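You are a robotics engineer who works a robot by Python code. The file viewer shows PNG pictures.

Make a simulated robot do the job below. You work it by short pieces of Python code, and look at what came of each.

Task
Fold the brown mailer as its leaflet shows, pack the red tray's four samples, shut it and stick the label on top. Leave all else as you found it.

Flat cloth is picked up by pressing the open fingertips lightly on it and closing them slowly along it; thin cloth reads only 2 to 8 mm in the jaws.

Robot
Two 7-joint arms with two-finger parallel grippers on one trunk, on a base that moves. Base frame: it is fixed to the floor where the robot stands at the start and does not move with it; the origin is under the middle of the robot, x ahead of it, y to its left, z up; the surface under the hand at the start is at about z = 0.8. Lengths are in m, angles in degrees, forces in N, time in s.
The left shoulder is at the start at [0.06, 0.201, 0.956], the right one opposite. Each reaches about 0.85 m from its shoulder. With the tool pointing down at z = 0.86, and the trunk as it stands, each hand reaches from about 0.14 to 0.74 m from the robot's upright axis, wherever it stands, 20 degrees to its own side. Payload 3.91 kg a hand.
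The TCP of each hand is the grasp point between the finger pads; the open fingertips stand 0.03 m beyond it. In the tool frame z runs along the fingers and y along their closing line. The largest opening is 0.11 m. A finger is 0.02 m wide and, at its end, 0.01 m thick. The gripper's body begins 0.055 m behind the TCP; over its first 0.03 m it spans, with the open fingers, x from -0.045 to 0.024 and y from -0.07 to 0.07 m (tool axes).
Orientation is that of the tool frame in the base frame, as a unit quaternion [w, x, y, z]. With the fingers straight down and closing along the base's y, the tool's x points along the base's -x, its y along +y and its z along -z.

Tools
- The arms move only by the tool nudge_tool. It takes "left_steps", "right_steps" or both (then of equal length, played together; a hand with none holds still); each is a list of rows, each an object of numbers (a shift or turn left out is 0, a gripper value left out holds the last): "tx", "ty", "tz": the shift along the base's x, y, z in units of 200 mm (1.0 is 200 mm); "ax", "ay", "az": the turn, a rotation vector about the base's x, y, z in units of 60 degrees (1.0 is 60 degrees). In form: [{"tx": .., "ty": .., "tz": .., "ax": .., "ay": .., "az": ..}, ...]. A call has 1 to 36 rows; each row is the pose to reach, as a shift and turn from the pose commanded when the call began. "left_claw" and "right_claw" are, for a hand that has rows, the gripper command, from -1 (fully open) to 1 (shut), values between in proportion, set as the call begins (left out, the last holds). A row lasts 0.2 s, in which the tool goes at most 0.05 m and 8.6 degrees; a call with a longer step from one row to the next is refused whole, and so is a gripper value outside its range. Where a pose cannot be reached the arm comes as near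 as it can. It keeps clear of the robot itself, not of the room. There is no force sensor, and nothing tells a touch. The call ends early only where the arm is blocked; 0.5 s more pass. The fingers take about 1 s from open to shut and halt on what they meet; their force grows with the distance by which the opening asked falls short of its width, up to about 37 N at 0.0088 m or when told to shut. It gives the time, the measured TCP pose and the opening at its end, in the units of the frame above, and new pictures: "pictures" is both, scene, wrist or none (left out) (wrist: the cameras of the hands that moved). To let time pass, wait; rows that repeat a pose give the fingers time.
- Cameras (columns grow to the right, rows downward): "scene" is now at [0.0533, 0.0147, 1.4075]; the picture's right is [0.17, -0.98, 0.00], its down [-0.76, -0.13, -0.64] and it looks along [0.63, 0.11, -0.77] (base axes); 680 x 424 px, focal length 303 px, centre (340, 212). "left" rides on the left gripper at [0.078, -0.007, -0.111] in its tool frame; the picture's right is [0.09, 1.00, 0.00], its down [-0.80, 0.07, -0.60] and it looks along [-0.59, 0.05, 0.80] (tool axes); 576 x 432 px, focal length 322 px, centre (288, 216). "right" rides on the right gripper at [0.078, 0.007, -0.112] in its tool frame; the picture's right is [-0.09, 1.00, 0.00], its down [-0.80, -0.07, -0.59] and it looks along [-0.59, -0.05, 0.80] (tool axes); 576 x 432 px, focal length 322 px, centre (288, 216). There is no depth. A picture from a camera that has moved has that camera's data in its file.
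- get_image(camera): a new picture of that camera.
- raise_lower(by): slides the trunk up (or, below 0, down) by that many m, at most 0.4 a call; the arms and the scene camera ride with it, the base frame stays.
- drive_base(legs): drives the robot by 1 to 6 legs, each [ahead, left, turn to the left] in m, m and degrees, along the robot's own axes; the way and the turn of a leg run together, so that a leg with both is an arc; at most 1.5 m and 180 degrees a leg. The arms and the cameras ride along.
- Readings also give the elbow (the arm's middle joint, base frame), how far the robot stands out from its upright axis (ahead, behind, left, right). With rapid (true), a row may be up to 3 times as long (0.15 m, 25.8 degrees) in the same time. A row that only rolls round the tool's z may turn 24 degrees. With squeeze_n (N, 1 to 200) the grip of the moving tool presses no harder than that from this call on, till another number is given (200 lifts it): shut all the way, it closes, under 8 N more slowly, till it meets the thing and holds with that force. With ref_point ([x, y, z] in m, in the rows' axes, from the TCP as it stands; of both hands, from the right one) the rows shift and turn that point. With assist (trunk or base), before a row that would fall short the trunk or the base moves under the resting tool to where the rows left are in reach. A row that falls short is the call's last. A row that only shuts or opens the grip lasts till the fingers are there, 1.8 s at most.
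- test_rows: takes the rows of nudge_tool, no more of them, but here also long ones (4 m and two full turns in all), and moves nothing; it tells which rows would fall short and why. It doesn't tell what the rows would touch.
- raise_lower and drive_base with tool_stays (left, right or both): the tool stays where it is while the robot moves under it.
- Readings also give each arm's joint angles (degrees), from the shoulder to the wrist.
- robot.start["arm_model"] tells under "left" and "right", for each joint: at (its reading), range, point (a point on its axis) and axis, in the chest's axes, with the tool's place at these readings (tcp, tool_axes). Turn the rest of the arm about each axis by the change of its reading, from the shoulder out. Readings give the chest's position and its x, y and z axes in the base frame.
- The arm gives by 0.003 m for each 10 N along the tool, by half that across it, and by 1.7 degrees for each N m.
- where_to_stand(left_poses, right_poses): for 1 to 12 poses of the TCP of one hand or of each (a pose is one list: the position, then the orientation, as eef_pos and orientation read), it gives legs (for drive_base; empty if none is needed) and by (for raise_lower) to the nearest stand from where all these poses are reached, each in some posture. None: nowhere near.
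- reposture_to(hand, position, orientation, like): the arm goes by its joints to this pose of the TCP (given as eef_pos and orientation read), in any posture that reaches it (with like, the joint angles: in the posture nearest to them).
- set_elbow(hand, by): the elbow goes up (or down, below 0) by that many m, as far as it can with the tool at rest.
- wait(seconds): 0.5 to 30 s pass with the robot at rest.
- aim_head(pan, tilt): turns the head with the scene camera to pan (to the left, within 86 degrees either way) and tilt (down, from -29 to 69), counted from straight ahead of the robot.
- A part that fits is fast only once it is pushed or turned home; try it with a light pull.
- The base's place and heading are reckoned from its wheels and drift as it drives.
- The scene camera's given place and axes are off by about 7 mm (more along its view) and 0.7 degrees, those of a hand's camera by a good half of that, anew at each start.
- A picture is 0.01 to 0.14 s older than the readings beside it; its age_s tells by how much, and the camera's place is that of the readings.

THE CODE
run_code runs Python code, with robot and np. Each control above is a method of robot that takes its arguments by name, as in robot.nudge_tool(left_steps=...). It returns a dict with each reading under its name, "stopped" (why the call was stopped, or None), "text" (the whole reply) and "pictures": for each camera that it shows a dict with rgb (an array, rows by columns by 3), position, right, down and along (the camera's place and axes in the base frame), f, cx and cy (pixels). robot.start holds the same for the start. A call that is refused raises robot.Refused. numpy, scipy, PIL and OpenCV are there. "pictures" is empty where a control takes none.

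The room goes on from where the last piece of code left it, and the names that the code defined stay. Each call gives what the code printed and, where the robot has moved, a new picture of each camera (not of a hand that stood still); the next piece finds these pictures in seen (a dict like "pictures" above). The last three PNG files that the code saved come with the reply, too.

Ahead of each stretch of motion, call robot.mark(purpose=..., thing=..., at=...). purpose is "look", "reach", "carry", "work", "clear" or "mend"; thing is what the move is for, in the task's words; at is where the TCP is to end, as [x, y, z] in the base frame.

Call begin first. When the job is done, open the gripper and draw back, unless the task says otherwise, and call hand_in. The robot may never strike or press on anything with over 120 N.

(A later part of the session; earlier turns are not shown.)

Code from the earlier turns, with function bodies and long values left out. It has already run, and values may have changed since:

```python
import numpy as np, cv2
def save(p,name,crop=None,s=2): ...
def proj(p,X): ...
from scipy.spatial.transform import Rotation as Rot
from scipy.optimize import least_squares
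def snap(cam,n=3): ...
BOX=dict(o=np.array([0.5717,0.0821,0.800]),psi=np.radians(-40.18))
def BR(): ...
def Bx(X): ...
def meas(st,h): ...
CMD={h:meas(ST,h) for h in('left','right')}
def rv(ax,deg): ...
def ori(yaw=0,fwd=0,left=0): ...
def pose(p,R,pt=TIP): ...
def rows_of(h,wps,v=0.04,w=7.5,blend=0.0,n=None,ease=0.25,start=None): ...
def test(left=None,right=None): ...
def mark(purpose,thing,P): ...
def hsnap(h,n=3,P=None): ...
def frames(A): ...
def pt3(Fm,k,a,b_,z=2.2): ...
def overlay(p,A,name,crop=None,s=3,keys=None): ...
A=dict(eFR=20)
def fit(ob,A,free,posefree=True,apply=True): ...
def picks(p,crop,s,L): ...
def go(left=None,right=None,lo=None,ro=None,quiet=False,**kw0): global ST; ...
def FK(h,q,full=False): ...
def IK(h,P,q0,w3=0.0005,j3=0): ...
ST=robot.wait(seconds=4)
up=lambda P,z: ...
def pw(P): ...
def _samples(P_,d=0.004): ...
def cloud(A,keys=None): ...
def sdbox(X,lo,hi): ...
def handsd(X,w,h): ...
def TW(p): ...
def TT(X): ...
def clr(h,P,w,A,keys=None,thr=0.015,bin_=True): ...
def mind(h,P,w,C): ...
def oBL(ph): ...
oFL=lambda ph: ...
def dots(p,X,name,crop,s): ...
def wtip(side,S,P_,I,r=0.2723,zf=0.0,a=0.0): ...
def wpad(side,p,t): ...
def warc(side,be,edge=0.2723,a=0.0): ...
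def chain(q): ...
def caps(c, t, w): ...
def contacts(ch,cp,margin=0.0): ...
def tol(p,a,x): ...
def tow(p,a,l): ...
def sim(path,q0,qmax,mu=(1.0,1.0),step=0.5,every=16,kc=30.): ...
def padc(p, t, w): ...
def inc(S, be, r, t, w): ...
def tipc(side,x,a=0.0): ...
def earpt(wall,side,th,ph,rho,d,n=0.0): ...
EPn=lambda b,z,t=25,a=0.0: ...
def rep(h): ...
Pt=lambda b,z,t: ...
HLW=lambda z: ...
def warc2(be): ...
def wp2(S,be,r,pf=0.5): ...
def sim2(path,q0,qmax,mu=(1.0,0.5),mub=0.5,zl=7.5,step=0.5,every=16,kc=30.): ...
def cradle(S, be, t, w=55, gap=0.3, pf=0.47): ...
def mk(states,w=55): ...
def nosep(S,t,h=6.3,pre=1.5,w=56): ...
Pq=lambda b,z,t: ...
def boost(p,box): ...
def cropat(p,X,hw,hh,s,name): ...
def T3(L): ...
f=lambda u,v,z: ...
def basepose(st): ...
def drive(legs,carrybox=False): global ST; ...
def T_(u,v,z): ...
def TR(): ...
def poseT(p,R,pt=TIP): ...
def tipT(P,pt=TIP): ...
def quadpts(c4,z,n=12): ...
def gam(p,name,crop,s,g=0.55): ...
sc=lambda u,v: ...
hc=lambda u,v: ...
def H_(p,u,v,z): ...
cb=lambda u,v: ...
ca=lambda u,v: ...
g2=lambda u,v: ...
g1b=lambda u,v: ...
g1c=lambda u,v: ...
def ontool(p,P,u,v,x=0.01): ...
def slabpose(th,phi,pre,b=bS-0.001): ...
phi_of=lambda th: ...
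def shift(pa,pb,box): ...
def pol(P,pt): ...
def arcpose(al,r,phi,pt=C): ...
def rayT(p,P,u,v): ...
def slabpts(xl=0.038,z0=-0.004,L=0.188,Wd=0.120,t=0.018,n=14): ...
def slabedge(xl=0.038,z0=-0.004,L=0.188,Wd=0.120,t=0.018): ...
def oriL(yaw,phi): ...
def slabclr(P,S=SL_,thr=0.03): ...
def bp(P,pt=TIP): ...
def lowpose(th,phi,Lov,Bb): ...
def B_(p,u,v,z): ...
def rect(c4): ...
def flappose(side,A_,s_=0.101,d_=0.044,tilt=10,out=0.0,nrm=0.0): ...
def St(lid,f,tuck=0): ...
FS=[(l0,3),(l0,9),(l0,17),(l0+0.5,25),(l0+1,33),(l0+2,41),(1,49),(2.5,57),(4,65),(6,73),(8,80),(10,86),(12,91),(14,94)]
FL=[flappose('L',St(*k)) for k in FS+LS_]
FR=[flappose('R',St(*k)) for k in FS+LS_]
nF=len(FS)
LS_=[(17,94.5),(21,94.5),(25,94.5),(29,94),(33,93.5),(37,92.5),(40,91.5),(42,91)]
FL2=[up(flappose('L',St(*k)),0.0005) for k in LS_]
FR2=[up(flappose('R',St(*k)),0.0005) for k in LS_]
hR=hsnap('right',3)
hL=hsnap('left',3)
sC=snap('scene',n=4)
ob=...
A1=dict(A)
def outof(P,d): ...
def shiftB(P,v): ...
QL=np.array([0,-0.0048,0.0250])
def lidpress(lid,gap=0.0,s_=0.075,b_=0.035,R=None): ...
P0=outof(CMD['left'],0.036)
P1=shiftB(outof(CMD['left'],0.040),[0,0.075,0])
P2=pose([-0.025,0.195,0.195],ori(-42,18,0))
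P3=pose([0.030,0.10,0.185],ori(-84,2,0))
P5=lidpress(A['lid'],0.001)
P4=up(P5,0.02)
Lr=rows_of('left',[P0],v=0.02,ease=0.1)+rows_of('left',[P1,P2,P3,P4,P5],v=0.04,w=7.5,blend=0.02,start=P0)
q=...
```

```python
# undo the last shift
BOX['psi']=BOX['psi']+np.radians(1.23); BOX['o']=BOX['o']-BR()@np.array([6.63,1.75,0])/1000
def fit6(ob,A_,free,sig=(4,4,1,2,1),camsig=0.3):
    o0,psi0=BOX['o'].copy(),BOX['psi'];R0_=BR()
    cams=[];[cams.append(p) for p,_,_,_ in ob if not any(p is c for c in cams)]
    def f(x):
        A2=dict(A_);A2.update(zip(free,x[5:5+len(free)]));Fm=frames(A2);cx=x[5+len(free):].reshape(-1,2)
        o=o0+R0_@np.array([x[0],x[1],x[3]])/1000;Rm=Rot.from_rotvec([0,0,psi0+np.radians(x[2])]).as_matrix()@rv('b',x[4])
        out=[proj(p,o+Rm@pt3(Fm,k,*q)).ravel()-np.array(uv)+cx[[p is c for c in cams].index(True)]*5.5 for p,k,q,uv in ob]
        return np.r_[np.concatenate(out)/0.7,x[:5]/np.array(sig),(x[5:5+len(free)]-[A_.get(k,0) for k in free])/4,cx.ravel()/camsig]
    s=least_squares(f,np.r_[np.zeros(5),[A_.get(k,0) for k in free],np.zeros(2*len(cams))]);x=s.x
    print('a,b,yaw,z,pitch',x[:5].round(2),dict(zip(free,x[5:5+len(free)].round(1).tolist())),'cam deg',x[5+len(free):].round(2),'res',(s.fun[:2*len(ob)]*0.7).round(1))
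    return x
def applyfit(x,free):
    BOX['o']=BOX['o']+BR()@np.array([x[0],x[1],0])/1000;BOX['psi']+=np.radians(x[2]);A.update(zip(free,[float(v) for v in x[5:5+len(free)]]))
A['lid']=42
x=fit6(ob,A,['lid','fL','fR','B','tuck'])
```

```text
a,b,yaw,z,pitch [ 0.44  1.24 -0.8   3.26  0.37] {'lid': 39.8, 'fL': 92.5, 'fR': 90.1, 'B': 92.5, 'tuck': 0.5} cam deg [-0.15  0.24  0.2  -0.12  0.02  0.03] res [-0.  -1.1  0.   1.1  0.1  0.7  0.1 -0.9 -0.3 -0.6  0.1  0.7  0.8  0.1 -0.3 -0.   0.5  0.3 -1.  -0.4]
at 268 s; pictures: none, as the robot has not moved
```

```python
applyfit(x,['lid','fL','fR','B','tuck']);A['tuck']=0
P0=outof(CMD['left'],0.034)
P1=pose([-0.068,0.150,0.130],ori(0,37,0))
P1b=pose([-0.058,0.195,0.150],ori(-12,27,0))
P2=pose([-0.02,0.195,0.20],ori(-45,13,0))
P3=pose([0.030,0.10,0.185],ori(-84,2,0))
P5=lidpress(A['lid'],0.001);P4=up(P5,0.02)
Lr=rows_of('left',[P0],v=0.02,ease=0.1)+rows_of('left',[P1,P1b,P2,P3,P4,P5],v=0.04,w=7.5,blend=0.02,start=P0)
test(Lr,None)
q=np.array(ST['left_joint angles'])
for P in Lr:
    q=IK('left',P,q,j3=q[2])[0];print(bp(P).round(),q.round(),clr('left',P,0.014,A,thr=0.02))
```

```text
every row is in reach
[-37. 109. 129.] [ -29.    8.  -15.  131. -118.   17.  109.] ['body-tuck 14', 'fing-fL 6']
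[-50. 109. 140.] [ -31.    4.  -15.  133. -108.   18.  100.] ['body-tuck 17', 'fing-fL 7']
[-54. 118. 137.] [-29.   3. -15. 131. -90.  16.  80.] ['body-tuck 17', 'fing-fL 3']
[-59. 129. 135.] [-27.   2. -15. 128. -66.  17.  54.] ['body-tuck 16', 'fing-fL 6']
[-64. 143. 132.] [-25.   2. -15. 125. -45.  21.  31.] ['body-tuck 15', 'fing-fL 18']
[-66. 160. 134.] [-23.   2. -15. 121. -32.  27.  13.] ['body-tuck 10']
[-61. 179. 143.] [-20.   4. -15. 114. -24.  35.  -2.] ['body-tuck 5']
[-56. 193. 153.] [-19.   6. -15. 108. -20.  43. -13.] ['body-tuck 14']
[-48. 195. 163.] [-19.   8. -15. 103. -18.  48. -22.] ['body-tuck 19']
[-40. 194. 173.] [-19.  11. -15.  97. -16.  54. -29.] []
[-33. 194. 183.] [-19.  13. -15.  92. -15.  60. -36.] []
[-25. 195. 193.] [-20.  16. -15.  86. -15.  66. -43.] []
[-17. 188. 198.] [-21.  19. -15.  82. -14.  70. -50.] []
[ -8. 171. 196.] [-22.  22. -15.  79. -13.  72. -55.] []
[  1. 154. 194.] [-23.  25. -15.  76. -13.  75. -61.] []
[ 10. 137. 191.] [-24.  29. -15.  72. -12.  77. -67.] []
[ 19. 120. 188.] [-26.  32. -15.  69. -11.  80. -72.] []
[ 27. 104. 185.] [-27.  36. -15.  65. -11.  83. -77.] []
[ 32.  79. 173.] [-28.  39. -15.  64. -10.  83. -79.] []
[ 34.  55. 160.] [-30.  41. -15.  64.  -9.  82. -79.] ['fing-lid 15']
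[ 36.  39. 146.] [-31.  43. -15.  64.  -9.  81. -79.] ['fing-lid 6']
[ 36.  35. 129.] [-31.  44. -15.  66.  -9.  78. -79.] ['fing-lid -3', 'body-tuck 12']
at 268 s; pictures: scene
```

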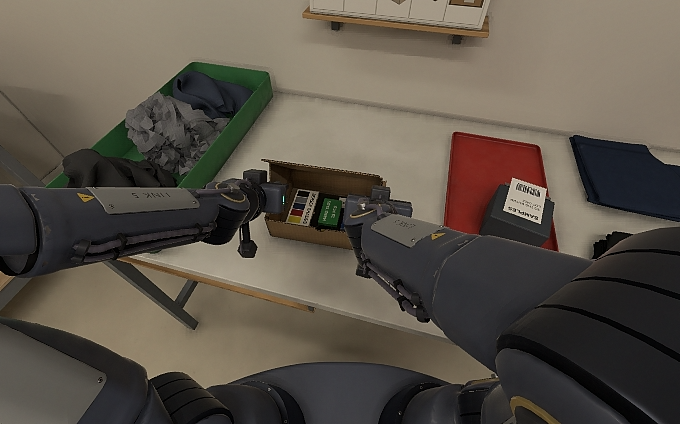

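```python
QL=np.array([0,-0.0118,0.0250])
P0=outof(CMD['left'],0.042)
P1=pose([-0.078,0.150,0.134],ori(0,38,0))
P1b=pose([-0.064,0.203,0.152],ori(-12,27,0))
P2=pose([-0.02,0.198,0.20],ori(-45,13,0))
P5=lidpress(A['lid'],0.002);P4=up(P5,0.02)
Lr=rows_of('left',[P0],v=0.02,ease=0.1)+rows_of('left',[P1,P1b,P2,P3,P4,P5],v=0.04,w=7.5,blend=0.02,start=P0)
print([(bp(P).round().tolist(),clr('left',P,0.014,A,thr=0.011)) for P in Lr if clr('left',P,0.014,A,thr=0.011)])
mark('clear',"mailer's left lid flap",P0)
go([CMD['left']],[up(CMD['right'],-0.002)],lo=0.014,quiet=True)
mark('reach',"mailer's lid: hold it down",P5)
go(Lr,None)
hR=hsnap('right',3); hL=hsnap('left',3); sC=snap('scene',n=4)
overlay(hL,A,'l.png',(0,0,576,280),2,keys=['lid','tuck','fL','PL','SL','F'])
overlay(sC,A,'d.png',(225,100,435,275),5,keys=['lid','tuck','fL','fR','F'])
```

```text
[([-34.0, 110.0, 127.0], ['fing-fL 6']), ([-46.0, 109.0, 136.0], ['fing-fL 6']), ([44.0, 35.0, 130.0], ['fing-lid 2'])]
t 274.1 rows 23
left tip [ 43.6  35.7 129.6] err mm [-0.2  0.7  0.1] rot err [ 0.2  0.  -0.2] open 0.0139 j [-27.5, 43.8, -8.8, 64.6, -13.0, 79.5, -76.4] elbow [-257.  105.  423.]
right tip [ -21.6 -112.8  117. ] err mm [-1.1 -0.   0.2] rot err [-0.1 -0.7  0.1] open 0.0021 j [-88.9, 35.9, -58.6, 128.2, -83.6, 21.9, 121.5] elbow [-402. -217.  486.]
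at 274 s; pictures: scene, left, l.png, d.png
```

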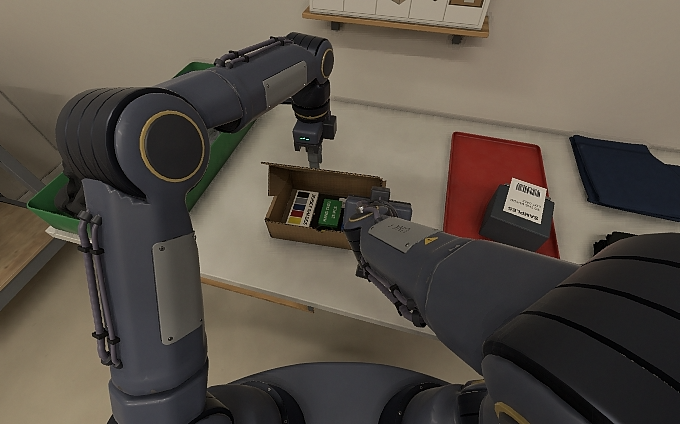

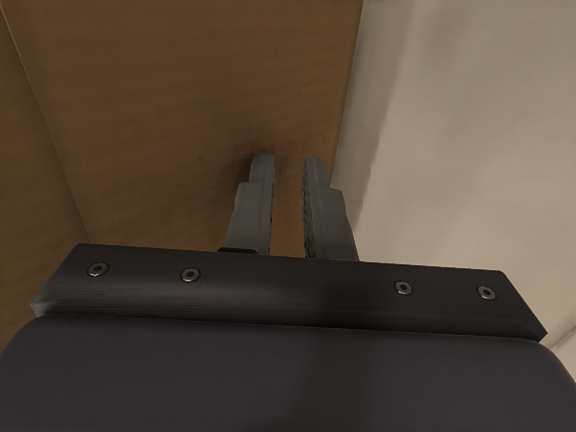

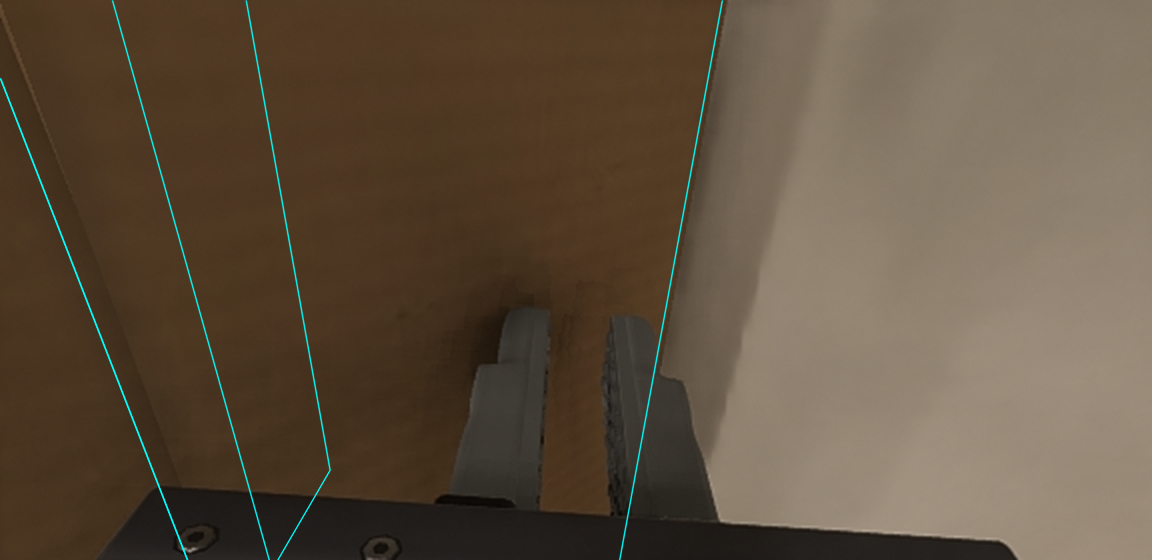

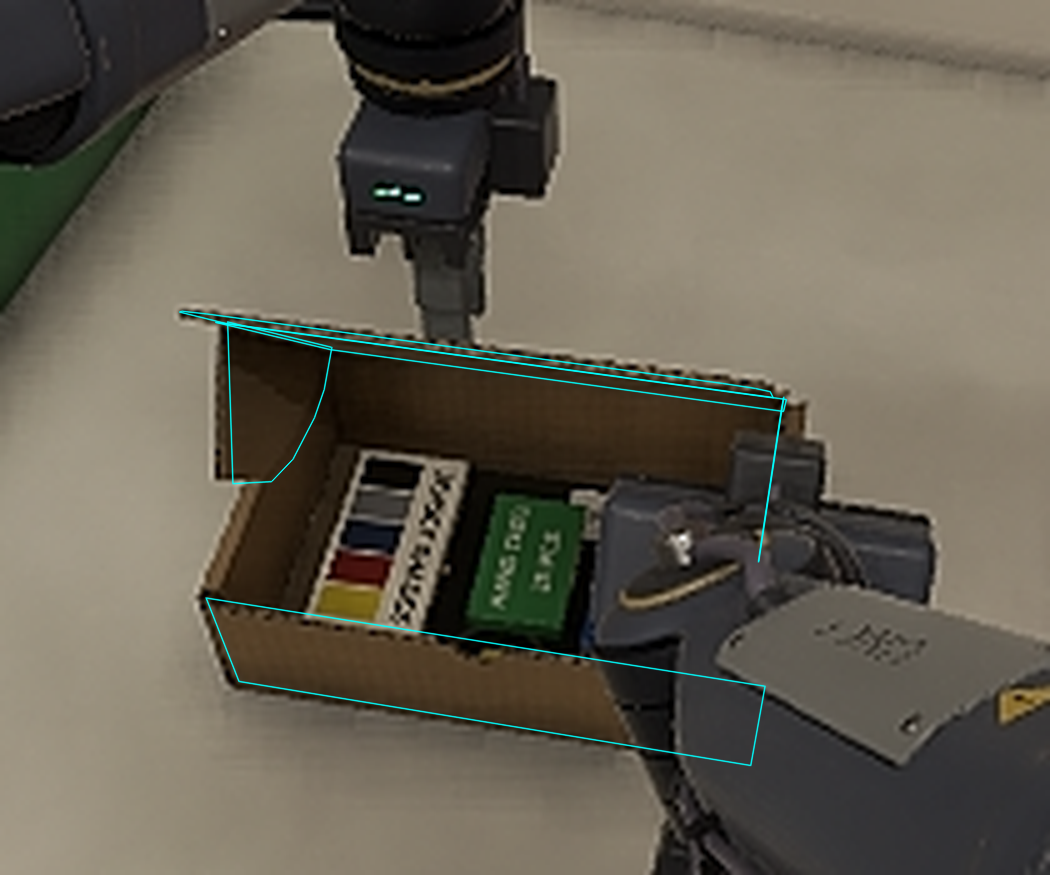

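```python
wT=0.018; bT=-0.058
Cb=np.array([0,-wT/2,0.030]); Qb=np.array([0,-wT/2-0.0048,0.025])
def lid_of(psi): return 180-A['B']-psi
def tuckpose(psi,g,phi,slack=0.0):
    M=frames(St(lid_of(psi),90,g))['tuck']; gm=90-phi-(psi-g); r=np.radians(min(gm,75))
    e=(wT-slack-0.0022*np.cos(r))/np.sin(r)
    if gm<=90: q=np.array([0.373-e,bT,0.0]);pt=Cb
    else: q=np.array([0.373-e-0.0048-0.005*np.radians(gm-90),bT,-0.005-0.0008*np.sin(2*np.radians(gm-90))]);pt=Qb
    return pose(M[:3,:3]@q+M[:3,3],ori(90,phi,0),pt)
psi0=41
K0=tuckpose(psi0,0,0,0.004); K0u=up(K0,0.028)
P0=outof(CMD['right'],0.042)
Rr=rows_of('right',[P0],v=0.02,ease=0.1)+rows_of('right',[pose([-0.078,-0.150,0.134],ori(0,38,0)),pose([-0.07,-0.205,0.155],ori(12,27,0)),pose([-0.085,-0.20,0.255],ori(55,9,0)),K0u],v=0.04,w=7.5,blend=0.02,start=P0)
n=len(Rr); psi_now=180-A['B']-A['lid']
ps=np.interp(np.arange(n),[0,11,n-3,n-1],[psi_now,psi_now,psi0,psi0])
Lr=[lidpress(lid_of(p),0.002*(p-psi0)/(psi_now-psi0)) for p in ps]
test(Lr,Rr)
q=np.array(ST['right_joint angles'])
for P,p in zip(Rr,ps):
    q=IK('right',P,q,j3=q[2])[0];print(bp(P).round(),round(p),q.round(),clr('right',P,wT,St(lid_of(p),89),thr=0.015))
TK=[(41,3,2),(40.5,9,5),(40,16,9),(39.5,24,14),(39,32,19),(38,40,23),(37,48,26),(36,56,26),(35,64,26),(34,72,26),(33,80,25),(32,87,24),(31,94,23),(30,100,22),(29,104,22),(28,106,22)]
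RT=[tuckpose(*k) for k in TK];LT=[lidpress(lid_of(k[0])) for k in TK]
test(Lr[::3]+[Lr[-1]]*2+LT,Rr[::3]+[K0u,K0]+RT)
for k,P in zip(TK,RT): print(k,bp(P).round(),clr('right',P,wT,St(lid_of(k[0]),89,k[1]),thr=0.012))
```

```text
every row is in reach
[ -31. -113.  125.] 48 [-91.  33. -59. 128. -78.  24. 116.] ['body-tuck 14', 'fing-fR 9']
[ -43. -113.  134.] 48 [-94.  30. -59. 129. -75.  28. 112.] ['fing-fR 9']
[ -54. -113.  143.] 48 [-96.  28. -59. 129. -73.  31. 110.] ['fing-fR 11']
[ -60. -122.  140.] 48 [-96.  24. -59. 129. -67.  33. 102.] ['fing-fR 10']
[ -67. -134.  138.] 48 [-96.  19. -59. 129. -61.  35.  93.] ['fing-fR 14']
[ -74. -148.  136.] 48 [-94.  14. -59. 128. -54.  39.  83.] []
[ -75. -168.  141.] 48 [-92.   8. -59. 127. -50.  44.  70.] []
[ -72. -193.  150.] 48 [-90.   2. -59. 124. -45.  50.  55.] []
[ -71. -204.  163.] 48 [-88.  -1. -59. 120. -41.  56.  42.] []
[ -74. -203.  179.] 48 [-89.  -1. -59. 116. -37.  60.  31.] []
[ -76. -202.  195.] 48 [-88.  -1. -59. 112. -32.  65.  20.] []
[ -78. -201.  211.] 48 [-88.   0. -59. 108. -28.  69.   9.] []
[ -81. -201.  227.] 47 [-87.   2. -59. 103. -24.  74.  -1.] []
[ -83. -200.  243.] 46 [-85.   5. -59.  98. -20.  79. -11.] []
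[ -85. -191.  253.] 45 [-83.   9. -59.  94. -15.  82. -21.] []
[ -86. -164.  250.] 44 [-81.  15. -59.  92.  -9.  82. -30.] []
[ -86. -135.  246.] 43 [-79.  21. -59.  89.  -3.  83. -39.] []
[ -86. -110.  243.] 42 [-78.  26. -59.  86.   2.  84. -46.] []
[-87. -89. 240.] 41 [-77.  30. -59.  83.   6.  86. -52.] []
[-87. -71. 238.] 41 [-76.  34. -59.  80.   9.  87. -57.] []
[-87. -58. 237.] 41 [-75.  36. -59.  78.  12.  89. -60.] []
every row is in reach
(41, 3, 2) [-85. -58. 203.] ['fing-tuck 1']
(40.5, 9, 5) [-90. -58. 198.] ['fing-tuck 1']
(40, 16, 9) [-94. -58. 192.] ['fing-tuck 1']
(39.5, 24, 14) [-98. -58. 184.] ['fing-tuck 1']
(39, 32, 19) [-100.  -58.  175.] ['fing-tuck 0']
(38, 40, 23) [-103.  -58.  165.] ['fing-tuck 0']
(37, 48, 26) [-104.  -58.  155.] ['fing-tuck 0']
(36, 56, 26) [-104.  -58.  145.] ['fing-tuck -0']
(35, 64, 26) [-103.  -58.  137.] ['fing-tuck 1']
(34, 72, 26) [-101.  -58.  129.] ['fing-tuck 1']
(33, 80, 25) [-98. -58. 122.] ['fing-tuck 1']
(32, 87, 24) [-96. -58. 116.] ['fing-tuck 1']
(31, 94, 23) [-93. -58. 111.] ['fing-tuck 0']
(30, 100, 22) [-90. -58. 107.] ['fing-tuck 0']
(29, 104, 22) [-88. -58. 103.] ['fing-tuck 0']
(28, 106, 22) [-87. -58. 100.] ['fing-tuck 0']
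at 274 s; pictures: scene
```

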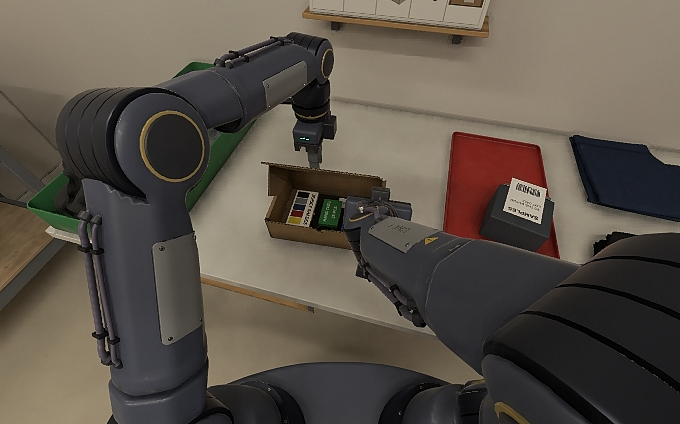

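```python
ps=np.interp(np.arange(n),[0,10,n-5,n-1],[psi_now,psi_now,psi0,psi0])
Lr=[lidpress(lid_of(p),0.002*(p-psi0)/(psi_now-psi0)) for p in ps]
mark('clear',"mailer's right lid flap",P0)
go(None,[CMD['right']],ro=wT,quiet=True)
mark('reach',"mailer's lid tuck",K0u)
go(Lr,Rr)
A.update(lid=lid_of(psi0),fL=88,fR=88,tuck=0)
hR=hsnap('right',4); hL=hsnap('left',3); sC=snap('scene',n=4)
overlay(hR,A,'r.png',(0,0,576,280),2.3,keys=['lid','tuck','fR','PR','SR','F'])
overlay(hL,A,'l.png',(0,0,576,280),2,keys=['lid','tuck'])
overlay(sC,A,'d.png',(225,100,435,275),5,keys=['lid','tuck','fL','fR','F'])
```

```text
t 279.6 rows 21
left tip [ 37.1  34.4 123.3] err mm [ 1.5 -0.6  0.9] rot err [ 0.   0.  -0.2] open 0.0139 j [-27.7, 42.8, -8.8, 67.6, -13.1, 77.5, -75.8] elbow [-259.  111.  426.]
right tip [-89.1 -56.1 235.6] err mm [-1.7  1.9 -1. ] rot err [0.  0.3 0.1] open 0.0182 j [-67.8, 30.4, -42.2, 78.9, 2.5, 87.4, -52.2] elbow [-340. -249.  484.]
at 280 s; pictures: scene, right, left, r.png, l.png, d.png
```

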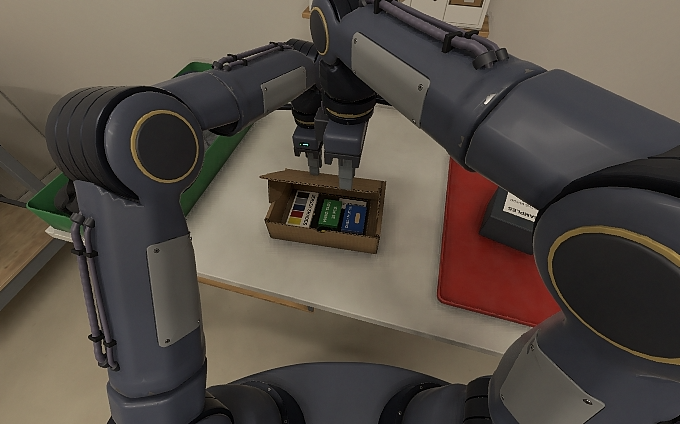

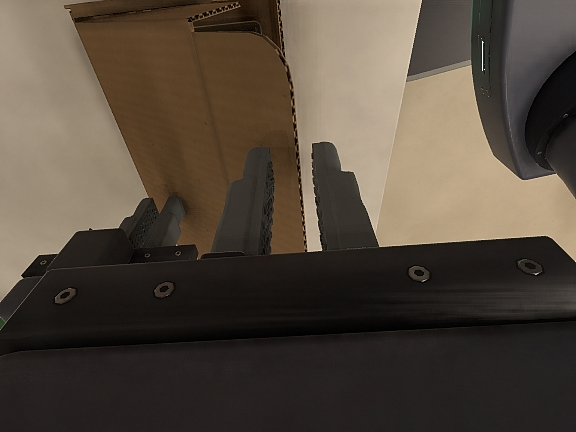

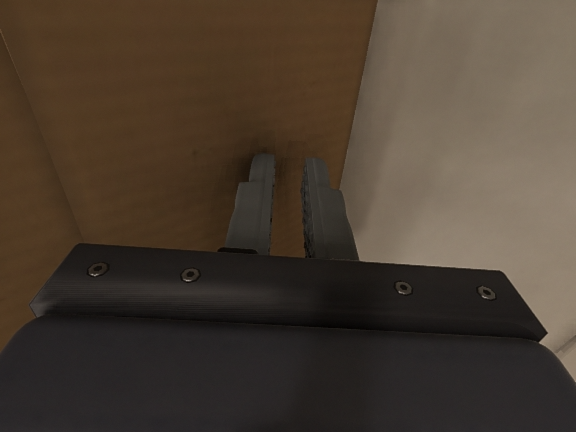

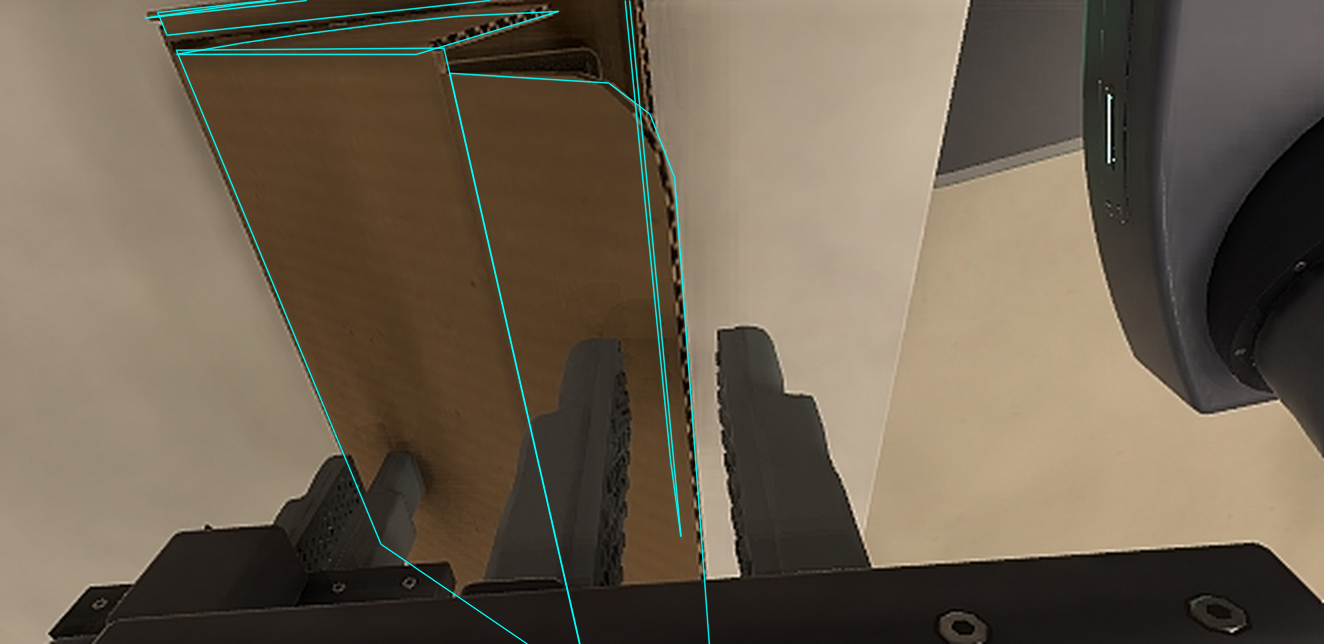

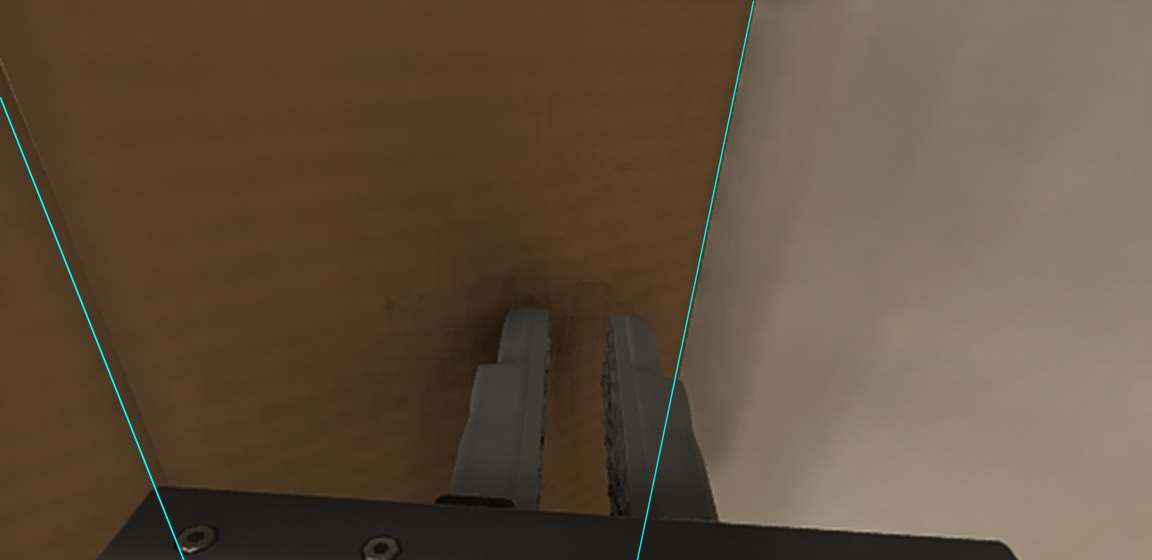

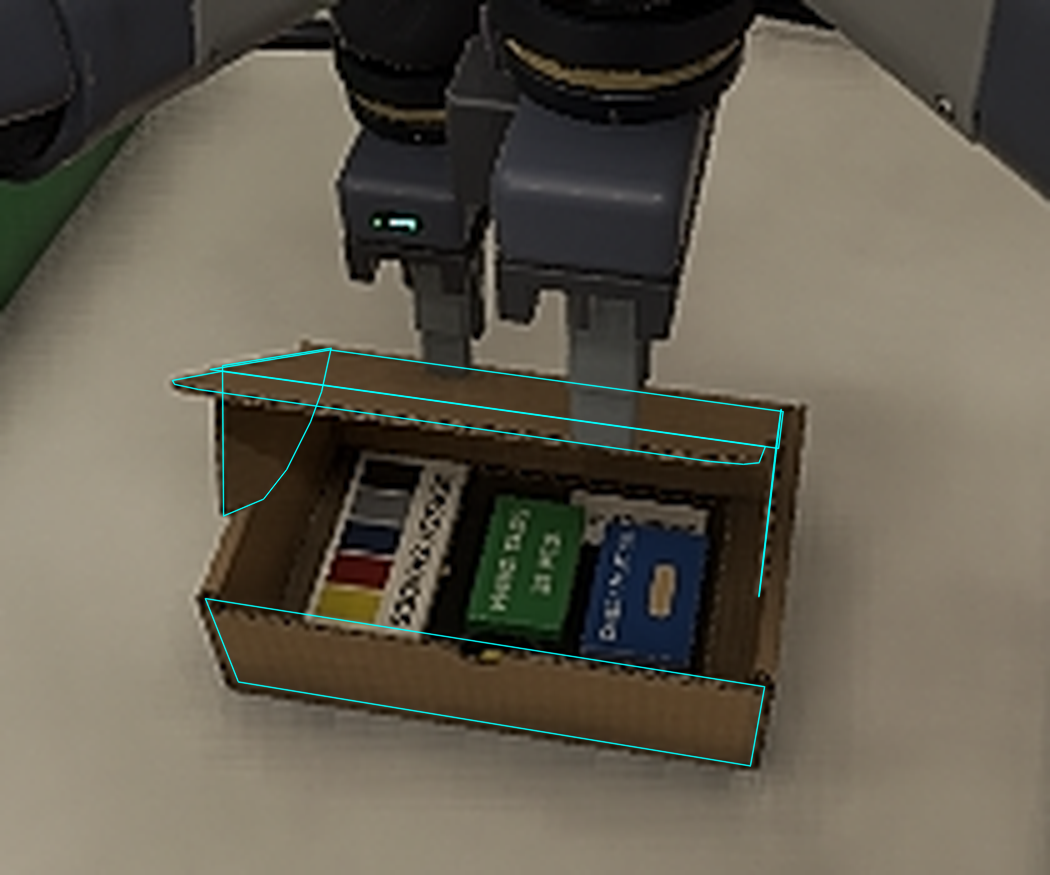

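```python
RA=[up(K0,0.012),K0]+RT[:7]; LA=[CMD['left']]*2+LT[:7]
mark('work',"mailer's lid tuck: fold in",RT[-1])
go(LA,RA)
A.update(lid=lid_of(TK[6][0]),tuck=TK[6][1])
hR=hsnap('right',3); sC=snap('scene',n=3)
overlay(hR,A,'r.png',(0,0,576,280),2.3,keys=['lid','tuck','fR','PR','SR','F'])
overlay(sC,A,'d.png',(225,100,435,275),5,keys=['lid','tuck','fL','fR','F'])
```

```text
t 282.5 rows 9
left tip [ 31.5  35.8 118.3] err mm [-0.4  0.8 -0.4] rot err [ 0.2  0.  -0.2] open 0.0143 j [-27.7, 42.2, -8.8, 69.3, -13.3, 76.5, -75.5] elbow [-264.  111.  426.]
right tip [-106.6  -56.2  155.8] err mm [-2.5  1.8  0.9] rot err [0.1 0.1 0.3] open 0.0186 j [-91.1, 26.6, -51.0, 110.0, -19.0, 50.8, -28.9] elbow [-404. -272.  492.]
at 283 s; pictures: scene, right, left, r.png, d.png
```

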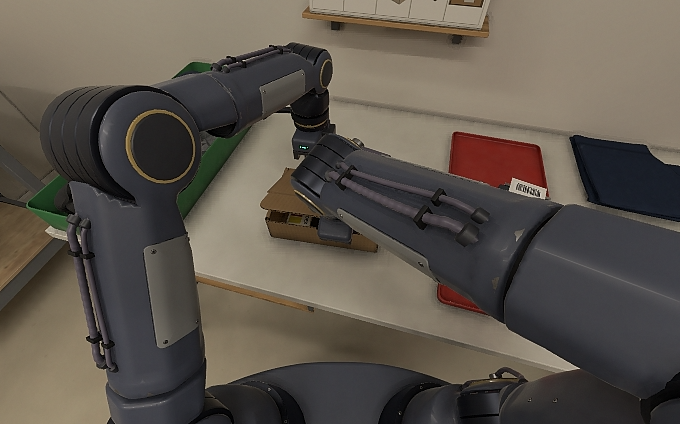

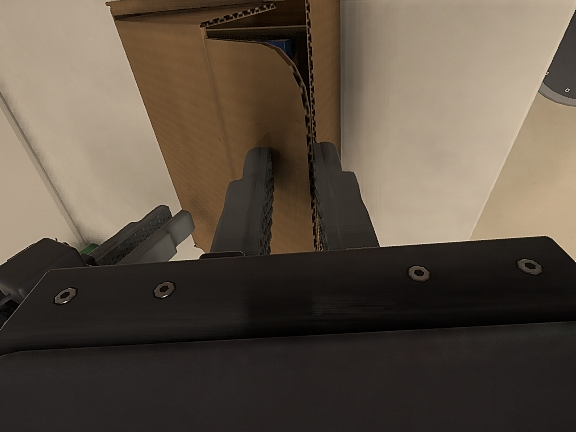

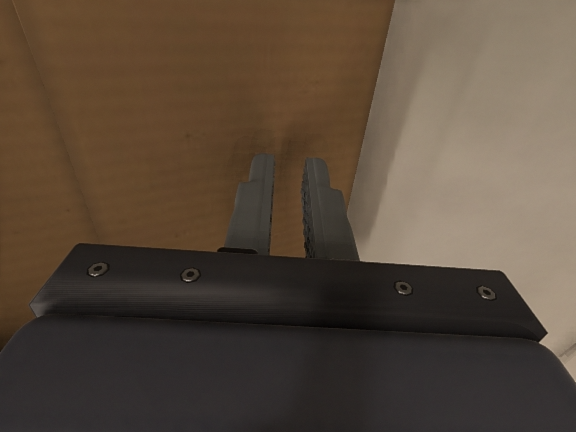

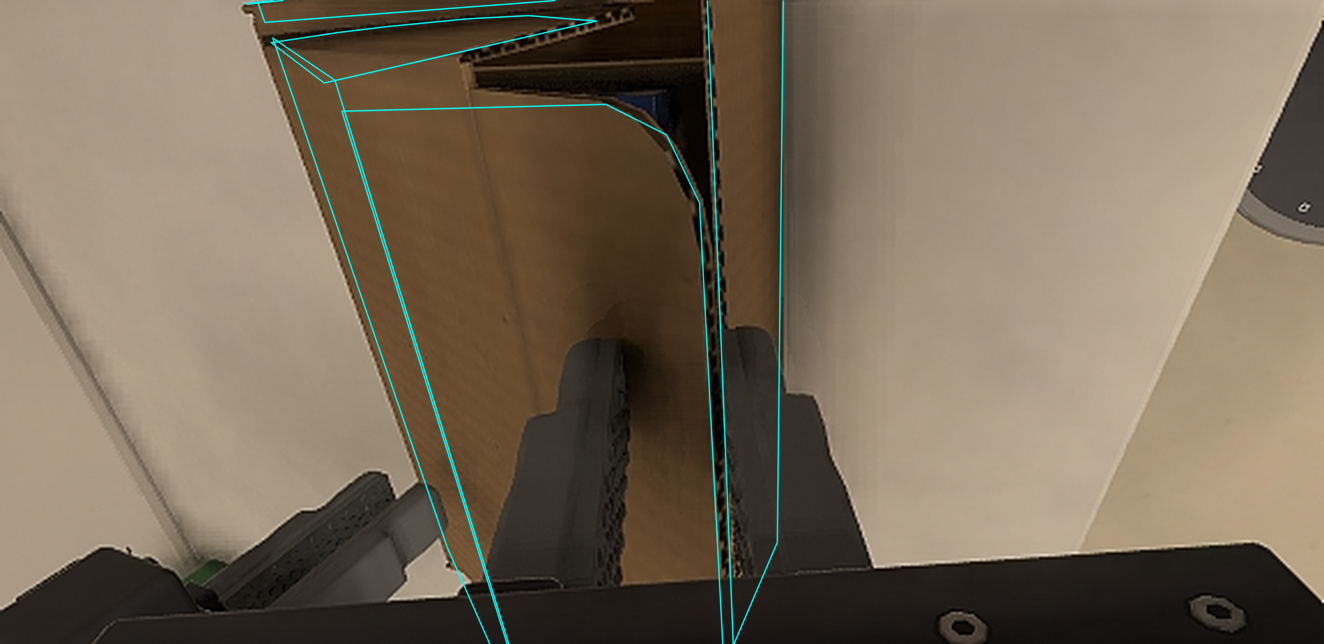

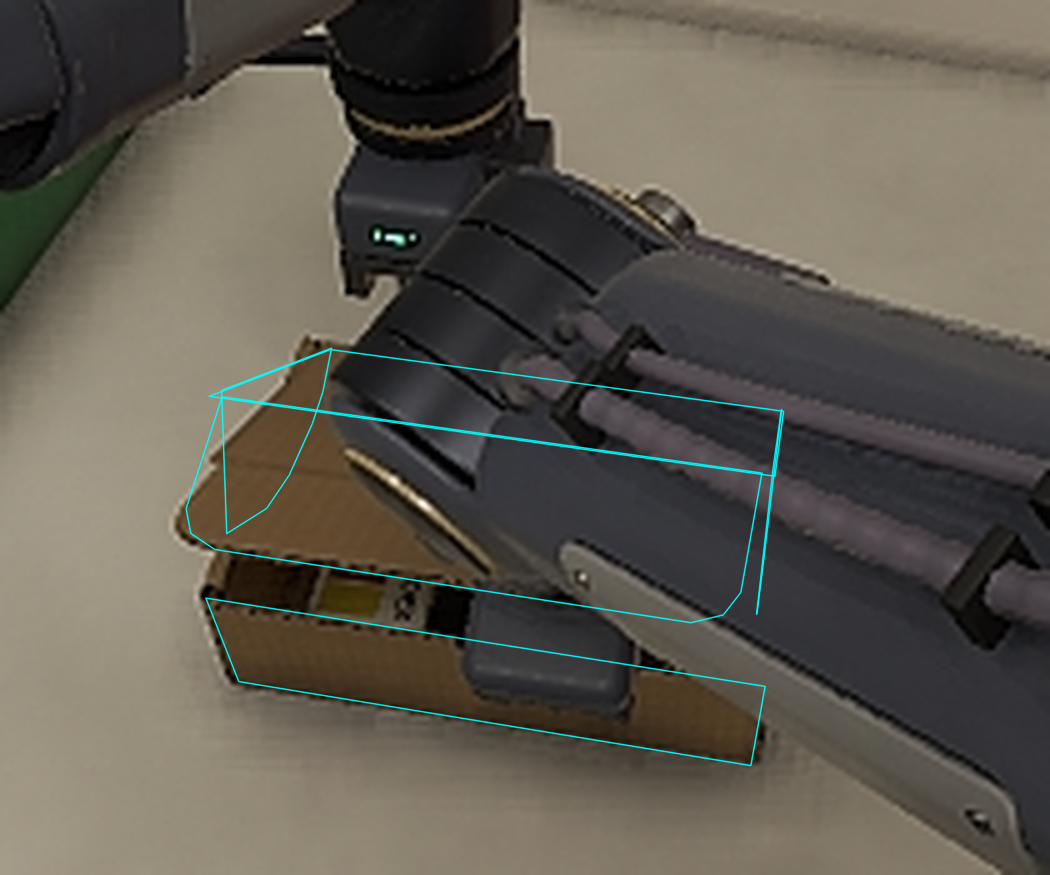

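```python
hL=hsnap('left',3)
gam(hR,'r.png',(90,0,370,280),4,0.7)
save(sC,'d.png',(245,150,400,265),7)
ob=picks(hR,(0,0),2.3,[('lid',(307,-112,0),(470,58)),('tuck',(307,-107,0),(473,87)),('fR',(277,-177,1.1),(634,12)),('SR',(80,-195.5,0),(243,7)),('lid',(151,-112,0),(264,40))])
ob+=picks(sC,(225,100),5,[('F',(-151,121,0),(202,592)),('F',(-79,123,0),(230,680)),('F',(-79,-123,0),(760,762)),('SL',(80,195.5,0),(303,340)),('lid',(307,112,0),(212,457))])
A['lid']=lid_of(27);A['tuck']=14
x=fit6(ob,A,['lid','tuck','B','fR'],sig=(15,5,3,1,0.5))
```

```text
a,b,yaw,z,pitch [ 4.22  2.36  0.71 -1.51  0.87] {'lid': 64.1, 'tuck': 13.5, 'B': 91.4, 'fR': 89.4} cam deg [ 0.2  -0.39  0.02  0.02] res [-1.1  0.3  0.5 -0.2  1.3 -0.2  0.1 -1.7 -1.   2.2  0.5  0.6  0.5 -0.  -1.4 -0.5  0.6 -0.9 -0.2  0.8]
at 283 s; pictures: r.png, d.png
```

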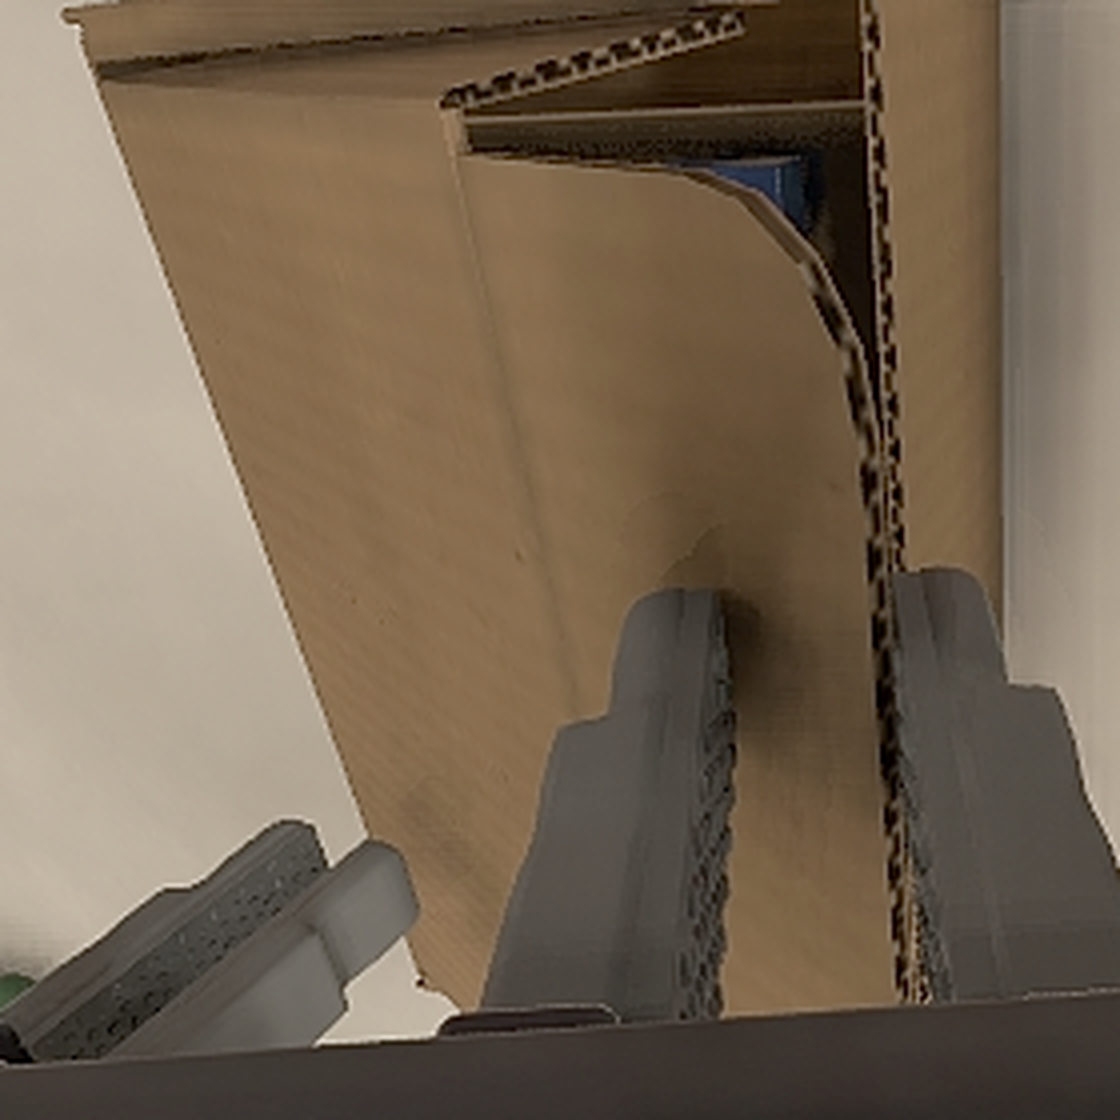

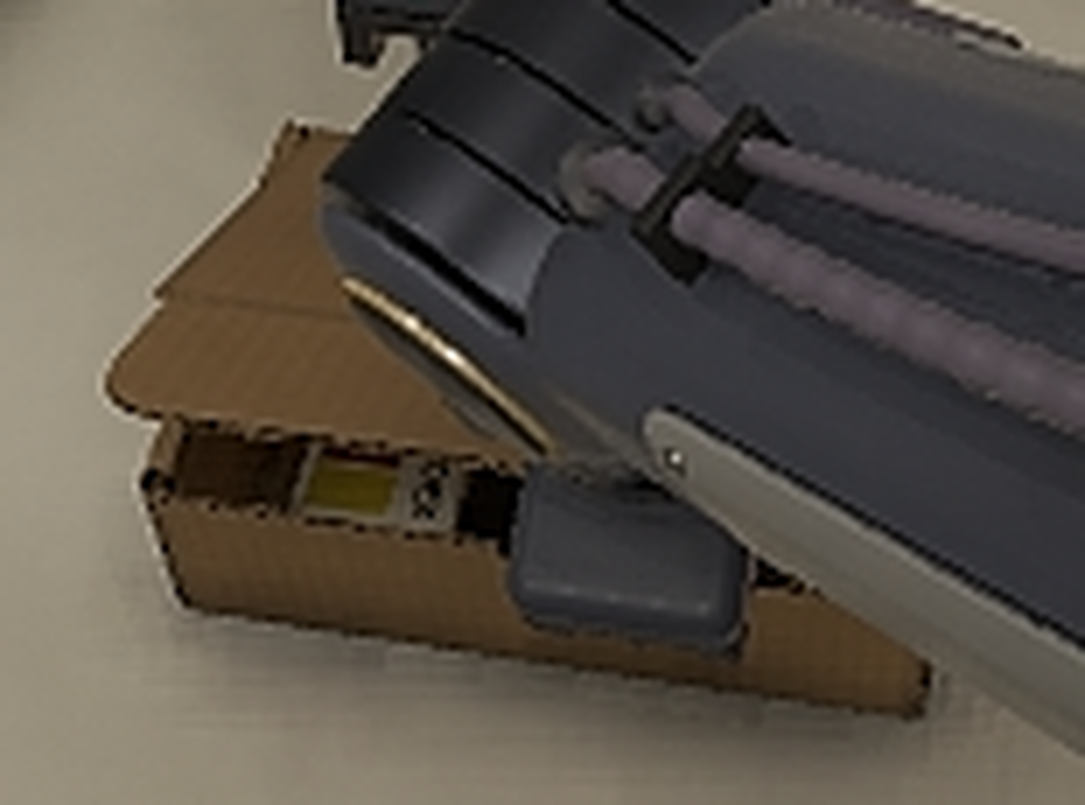

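```python
x[3]=0;applyfit(x,['lid','tuck','B','fR']);A['lid']+=0.0
psi_now=180-A['B']-A['lid'];print(psi_now)
print('model pose',bp(tuckpose(psi_now,13.5,26)),'meas',bp(meas(ST,'right')),'cmd',bp(CMD['right']),'left',bp(CMD['left']))
OF=np.array([0,-0.0168,0.030])  # outer face of the left hand's front finger, at its tip
BS=pose([0.081,-0.008,0.055],ori(-90,0,-15),OF)
Lr=rows_of('left',[pose([0.060,0.015,0.112],ori(-90,0,-7),OF),pose([0.086,-0.005,0.088],ori(-90,0,-14),OF),BS],v=0.03,blend=0.015)
TK=[(26,19,26),(28.5,26,27),(31,33,28),(33.5,40,30),(35.5,47,32),(37,54,34),(38,61,35),(38,68,35),(37,75,34),(35.5,82,32),(34,89,29),(32,95,26),(30.5,100,24),(29,104,22),(28,106,22)]
def tp(k,o=0.003): return shiftB(tuckpose(*k),[o,0,0])
RT=[tp(k) for k in TK]
test(Lr+[BS]*len(RT),[CMD['right']]*len(Lr)+RT)
def segd(p,q,r,s_):
    t=np.linspace(0,1,30)[:,None];a_=p+(q-p)*t;b_=r+(s_-r)*t;return np.linalg.norm(a_[:,None]-b_[None],axis=2).min()
for P in Lr: print(bp(P,OF).round(),clr('left',P,0.014,A,thr=0.012))
for k,P in zip(TK,RT): print(k,bp(P).round(),clr('right',P,wT,St(lid_of(k[0]),89,k[1]),thr=0.012),clr('left',BS,0.014,St(lid_of(k[0]),89,k[1]),['lid','tuck'],thr=0.015))
```

```text
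24.50309394580232
model pose [-116.8  -58.   143.5] meas [-111.6  -57.1  155.8] cmd [-109.1  -59.   154.9] left [ 28.1  32.3 118.7]
every row is in reach
[ 29.  26. 116.] []
[ 55.  16. 112.] []
[76.  3. 97.] []
[84. -6. 73.] ['fing-B 6', 'fing-lid 6']
[81. -8. 55.] ['fing-B 3', 'fing-lid 4']
(26, 19, 26) [-114.  -58.  144.] ['fing-tuck -2'] ['fing-lid 4']
(28.5, 26, 27) [-111.  -58.  147.] ['fing-tuck -2'] ['fing-lid 4']
(31, 33, 28) [-108.  -58.  149.] ['fing-tuck -2'] ['fing-lid 4']
(33.5, 40, 30) [-105.  -58.  150.] ['fing-tuck -2'] ['fing-lid 4']
(35.5, 47, 32) [-101.  -58.  150.] ['fing-tuck -2'] ['fing-lid 4']
(37, 54, 34) [-98. -58. 149.] ['fing-tuck -2'] ['fing-lid 4', 'body-lid 15']
(38, 61, 35) [-95. -58. 146.] ['fing-tuck -2'] ['fing-lid 4', 'body-lid 13']
(38, 68, 35) [-92. -58. 141.] ['fing-tuck -2'] ['fing-lid 4', 'body-lid 13']
(37, 75, 34) [-90. -58. 134.] ['fing-tuck -1'] ['fing-lid 4', 'body-lid 15']
(35.5, 82, 32) [-89. -58. 126.] ['fing-tuck -1'] ['fing-lid 4']
(34, 89, 29) [-88. -58. 120.] ['fing-tuck -1'] ['fing-lid 4']
(32, 95, 26) [-86. -58. 113.] ['fing-tuck -1'] ['fing-lid 4']
(30.5, 100, 24) [-85. -58. 108.] ['fing-tuck -1'] ['fing-lid 4']
(29, 104, 22) [-84. -58. 104.] ['fing-tuck -1'] ['fing-lid 4']
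(28, 106, 22) [-83. -58. 100.] ['fing-tuck -1'] ['fing-lid 4']
at 283 s; pictures: scene
```

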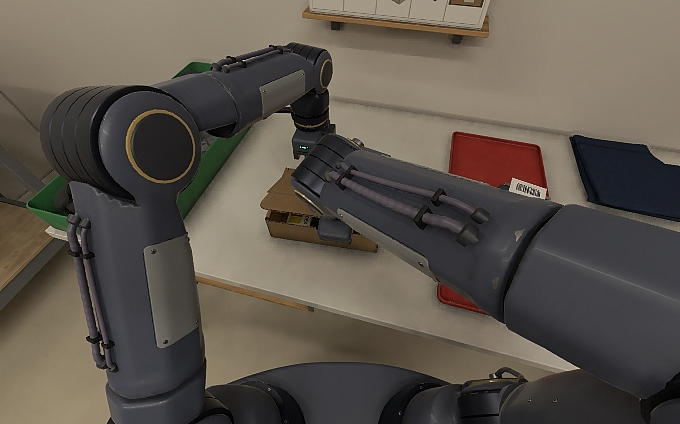

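```python
hR=hsnap('right',4);hL=hsnap('left',4);sC=snap('scene',n=6)
gam(hL,'l.png',(0,0,576,280),2.3,0.7)
def plane(p,uv1,uv2):
    d=[p['along']+p['right']*(u-p['cx'])/p['f']+p['down']*(v-p['cy'])/p['f'] for u,v in(uv1,uv2)]
    n=np.cross(*d);n/=np.linalg.norm(n);return BR().T@n,Bx(p['position'])
def ray2(p,u,v):
    d=BR().T@(p['along']+p['right']*(u-p['cx'])/p['f']+p['down']*(v-p['cy'])/p['f']);o=Bx(p['position'])
    return o[[0,2]],d[[0,2]]/np.linalg.norm(d[[0,2]])
def meet(R):
    M=np.array([[d[1],-d[0]] for o,d in R]);y=np.array([m@o for m,(o,d) in zip(M,R)]);x=np.linalg.lstsq(M,y,rcond=None)[0];return (x*1000).round(1),((M@x-y)*1000).round(1)
rp=lambda u,v:ray2(hR,90+u/4,v/4); sp=lambda u,v:ray2(sC,245+u/7,150+v/7); lp=lambda u,v:ray2(hL,u,v)
print('crease',meet([rp(520,450),sp(250,303),lp(65,140)]), meet([rp(462,160),rp(580,720),sp(250,303)]))
print('edge',meet([rp(872,500),sp(240,428)]),meet([rp(898,900),sp(400,448)]))
print('hinge',meet([rp(250,480),sp(340,148),lp(378,100)]))
Pm_=meas(ST,'right');print('Cb',bp(Pm_,Cb),'front pad corner',bp(Pm_,np.array([0,0.0093,0.03])),'cam',Bx(hR['position'])*1000)
```

```text
crease (array([-63. , 140.7]), array([-0.4,  0.4, -0. ])) (array([-192.6,  298.5]), array([-0.3, -0.5,  0.8]))
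edge (array([-125.5,  166.7]), array([ 0., -0.])) (array([-127.5,  170.7]), array([0., 0.]))
hinge (array([79.7, 63.9]), array([ 1.7, -2.1,  0.4]))
Cb [-103.5  -57.2  159.7] front pad corner [-119.9  -57.1  151.8] cam [-174.1671 -127.1104  275.3224]
at 283 s; pictures: l.png
```

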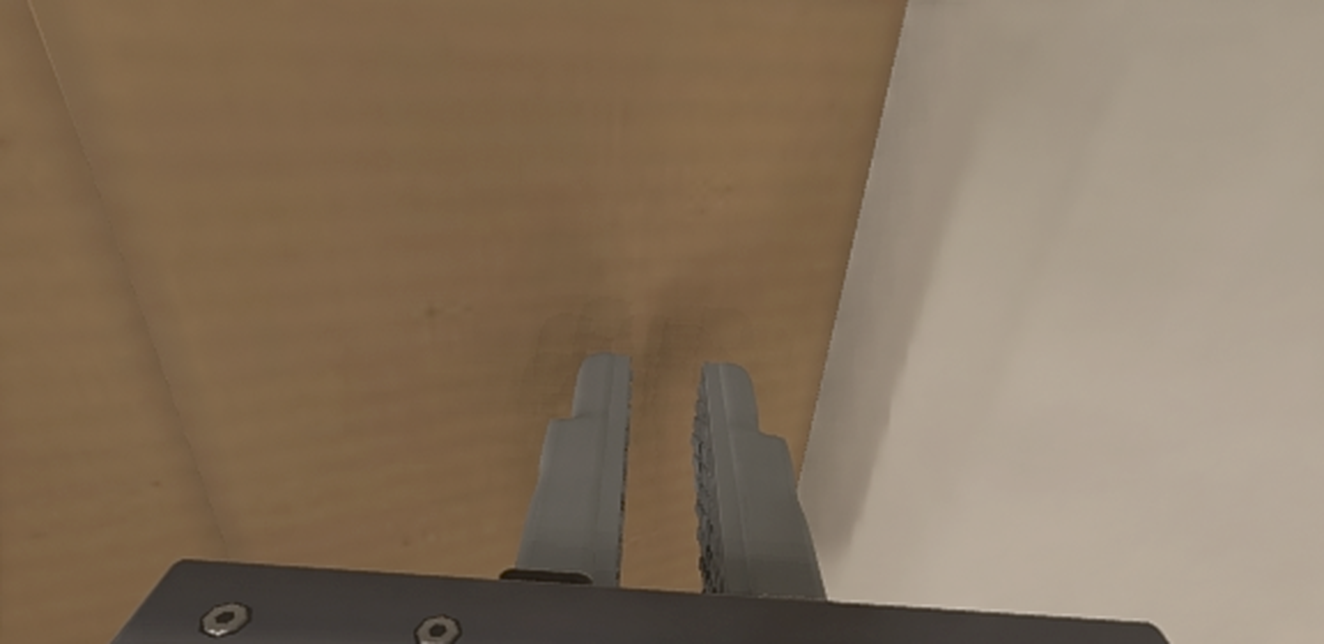

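```python
A['lid']=lid_of(25.6);A['tuck']=5
Rr=rows_of('right',[pose([-0.117,-0.058,0.161],ori(90,28,0)),pose([-0.123,-0.058,0.173],ori(90,34,0)),pose([-0.135,-0.058,0.176],ori(90,45,0))],blend=0.004,n=6)
Lr=rows_of('left',[pose([0.060,0.015,0.114],ori(-90,0,-7),OF),pose([0.087,-0.005,0.088],ori(-90,0,-14),OF),BS],blend=0.015,n=6)
test(Lr,Rr)
qL=IK('left',BS,np.array(ST['left_joint angles']),j3=ST['left_joint angles'][2])[0];qR=IK('right',Rr[-1],np.array(ST['right_joint angles']),j3=ST['right_joint angles'][2])[0]
pl=FK('left',qL,True)[1];pr=FK('right',qR,True)[1]
print(qL.round(),qR.round(),'forearm gap',segd(pl[3],pl[6],pr[3],pr[6]),segd(pl[3],pl[6],pr[6],Rr[-1][0]),'R wrist-shoulder',np.linalg.norm(pr[5]-pr[1]),Bx(pr[1]),Bx(pl[1]))
```

```text
every row is in reach
[-21.  57.  -9.  54.   3.  73. -84.] [-106.   24.  -51.  120.  -45.   49.    2.] forearm gap 0.18360912626353137 0.1831961234431289 R wrist-shoulder 0.3251316722135816 [-0.4    -0.306   0.1567] [-0.4666  0.0912  0.1566]
at 283 s; pictures: scene
```

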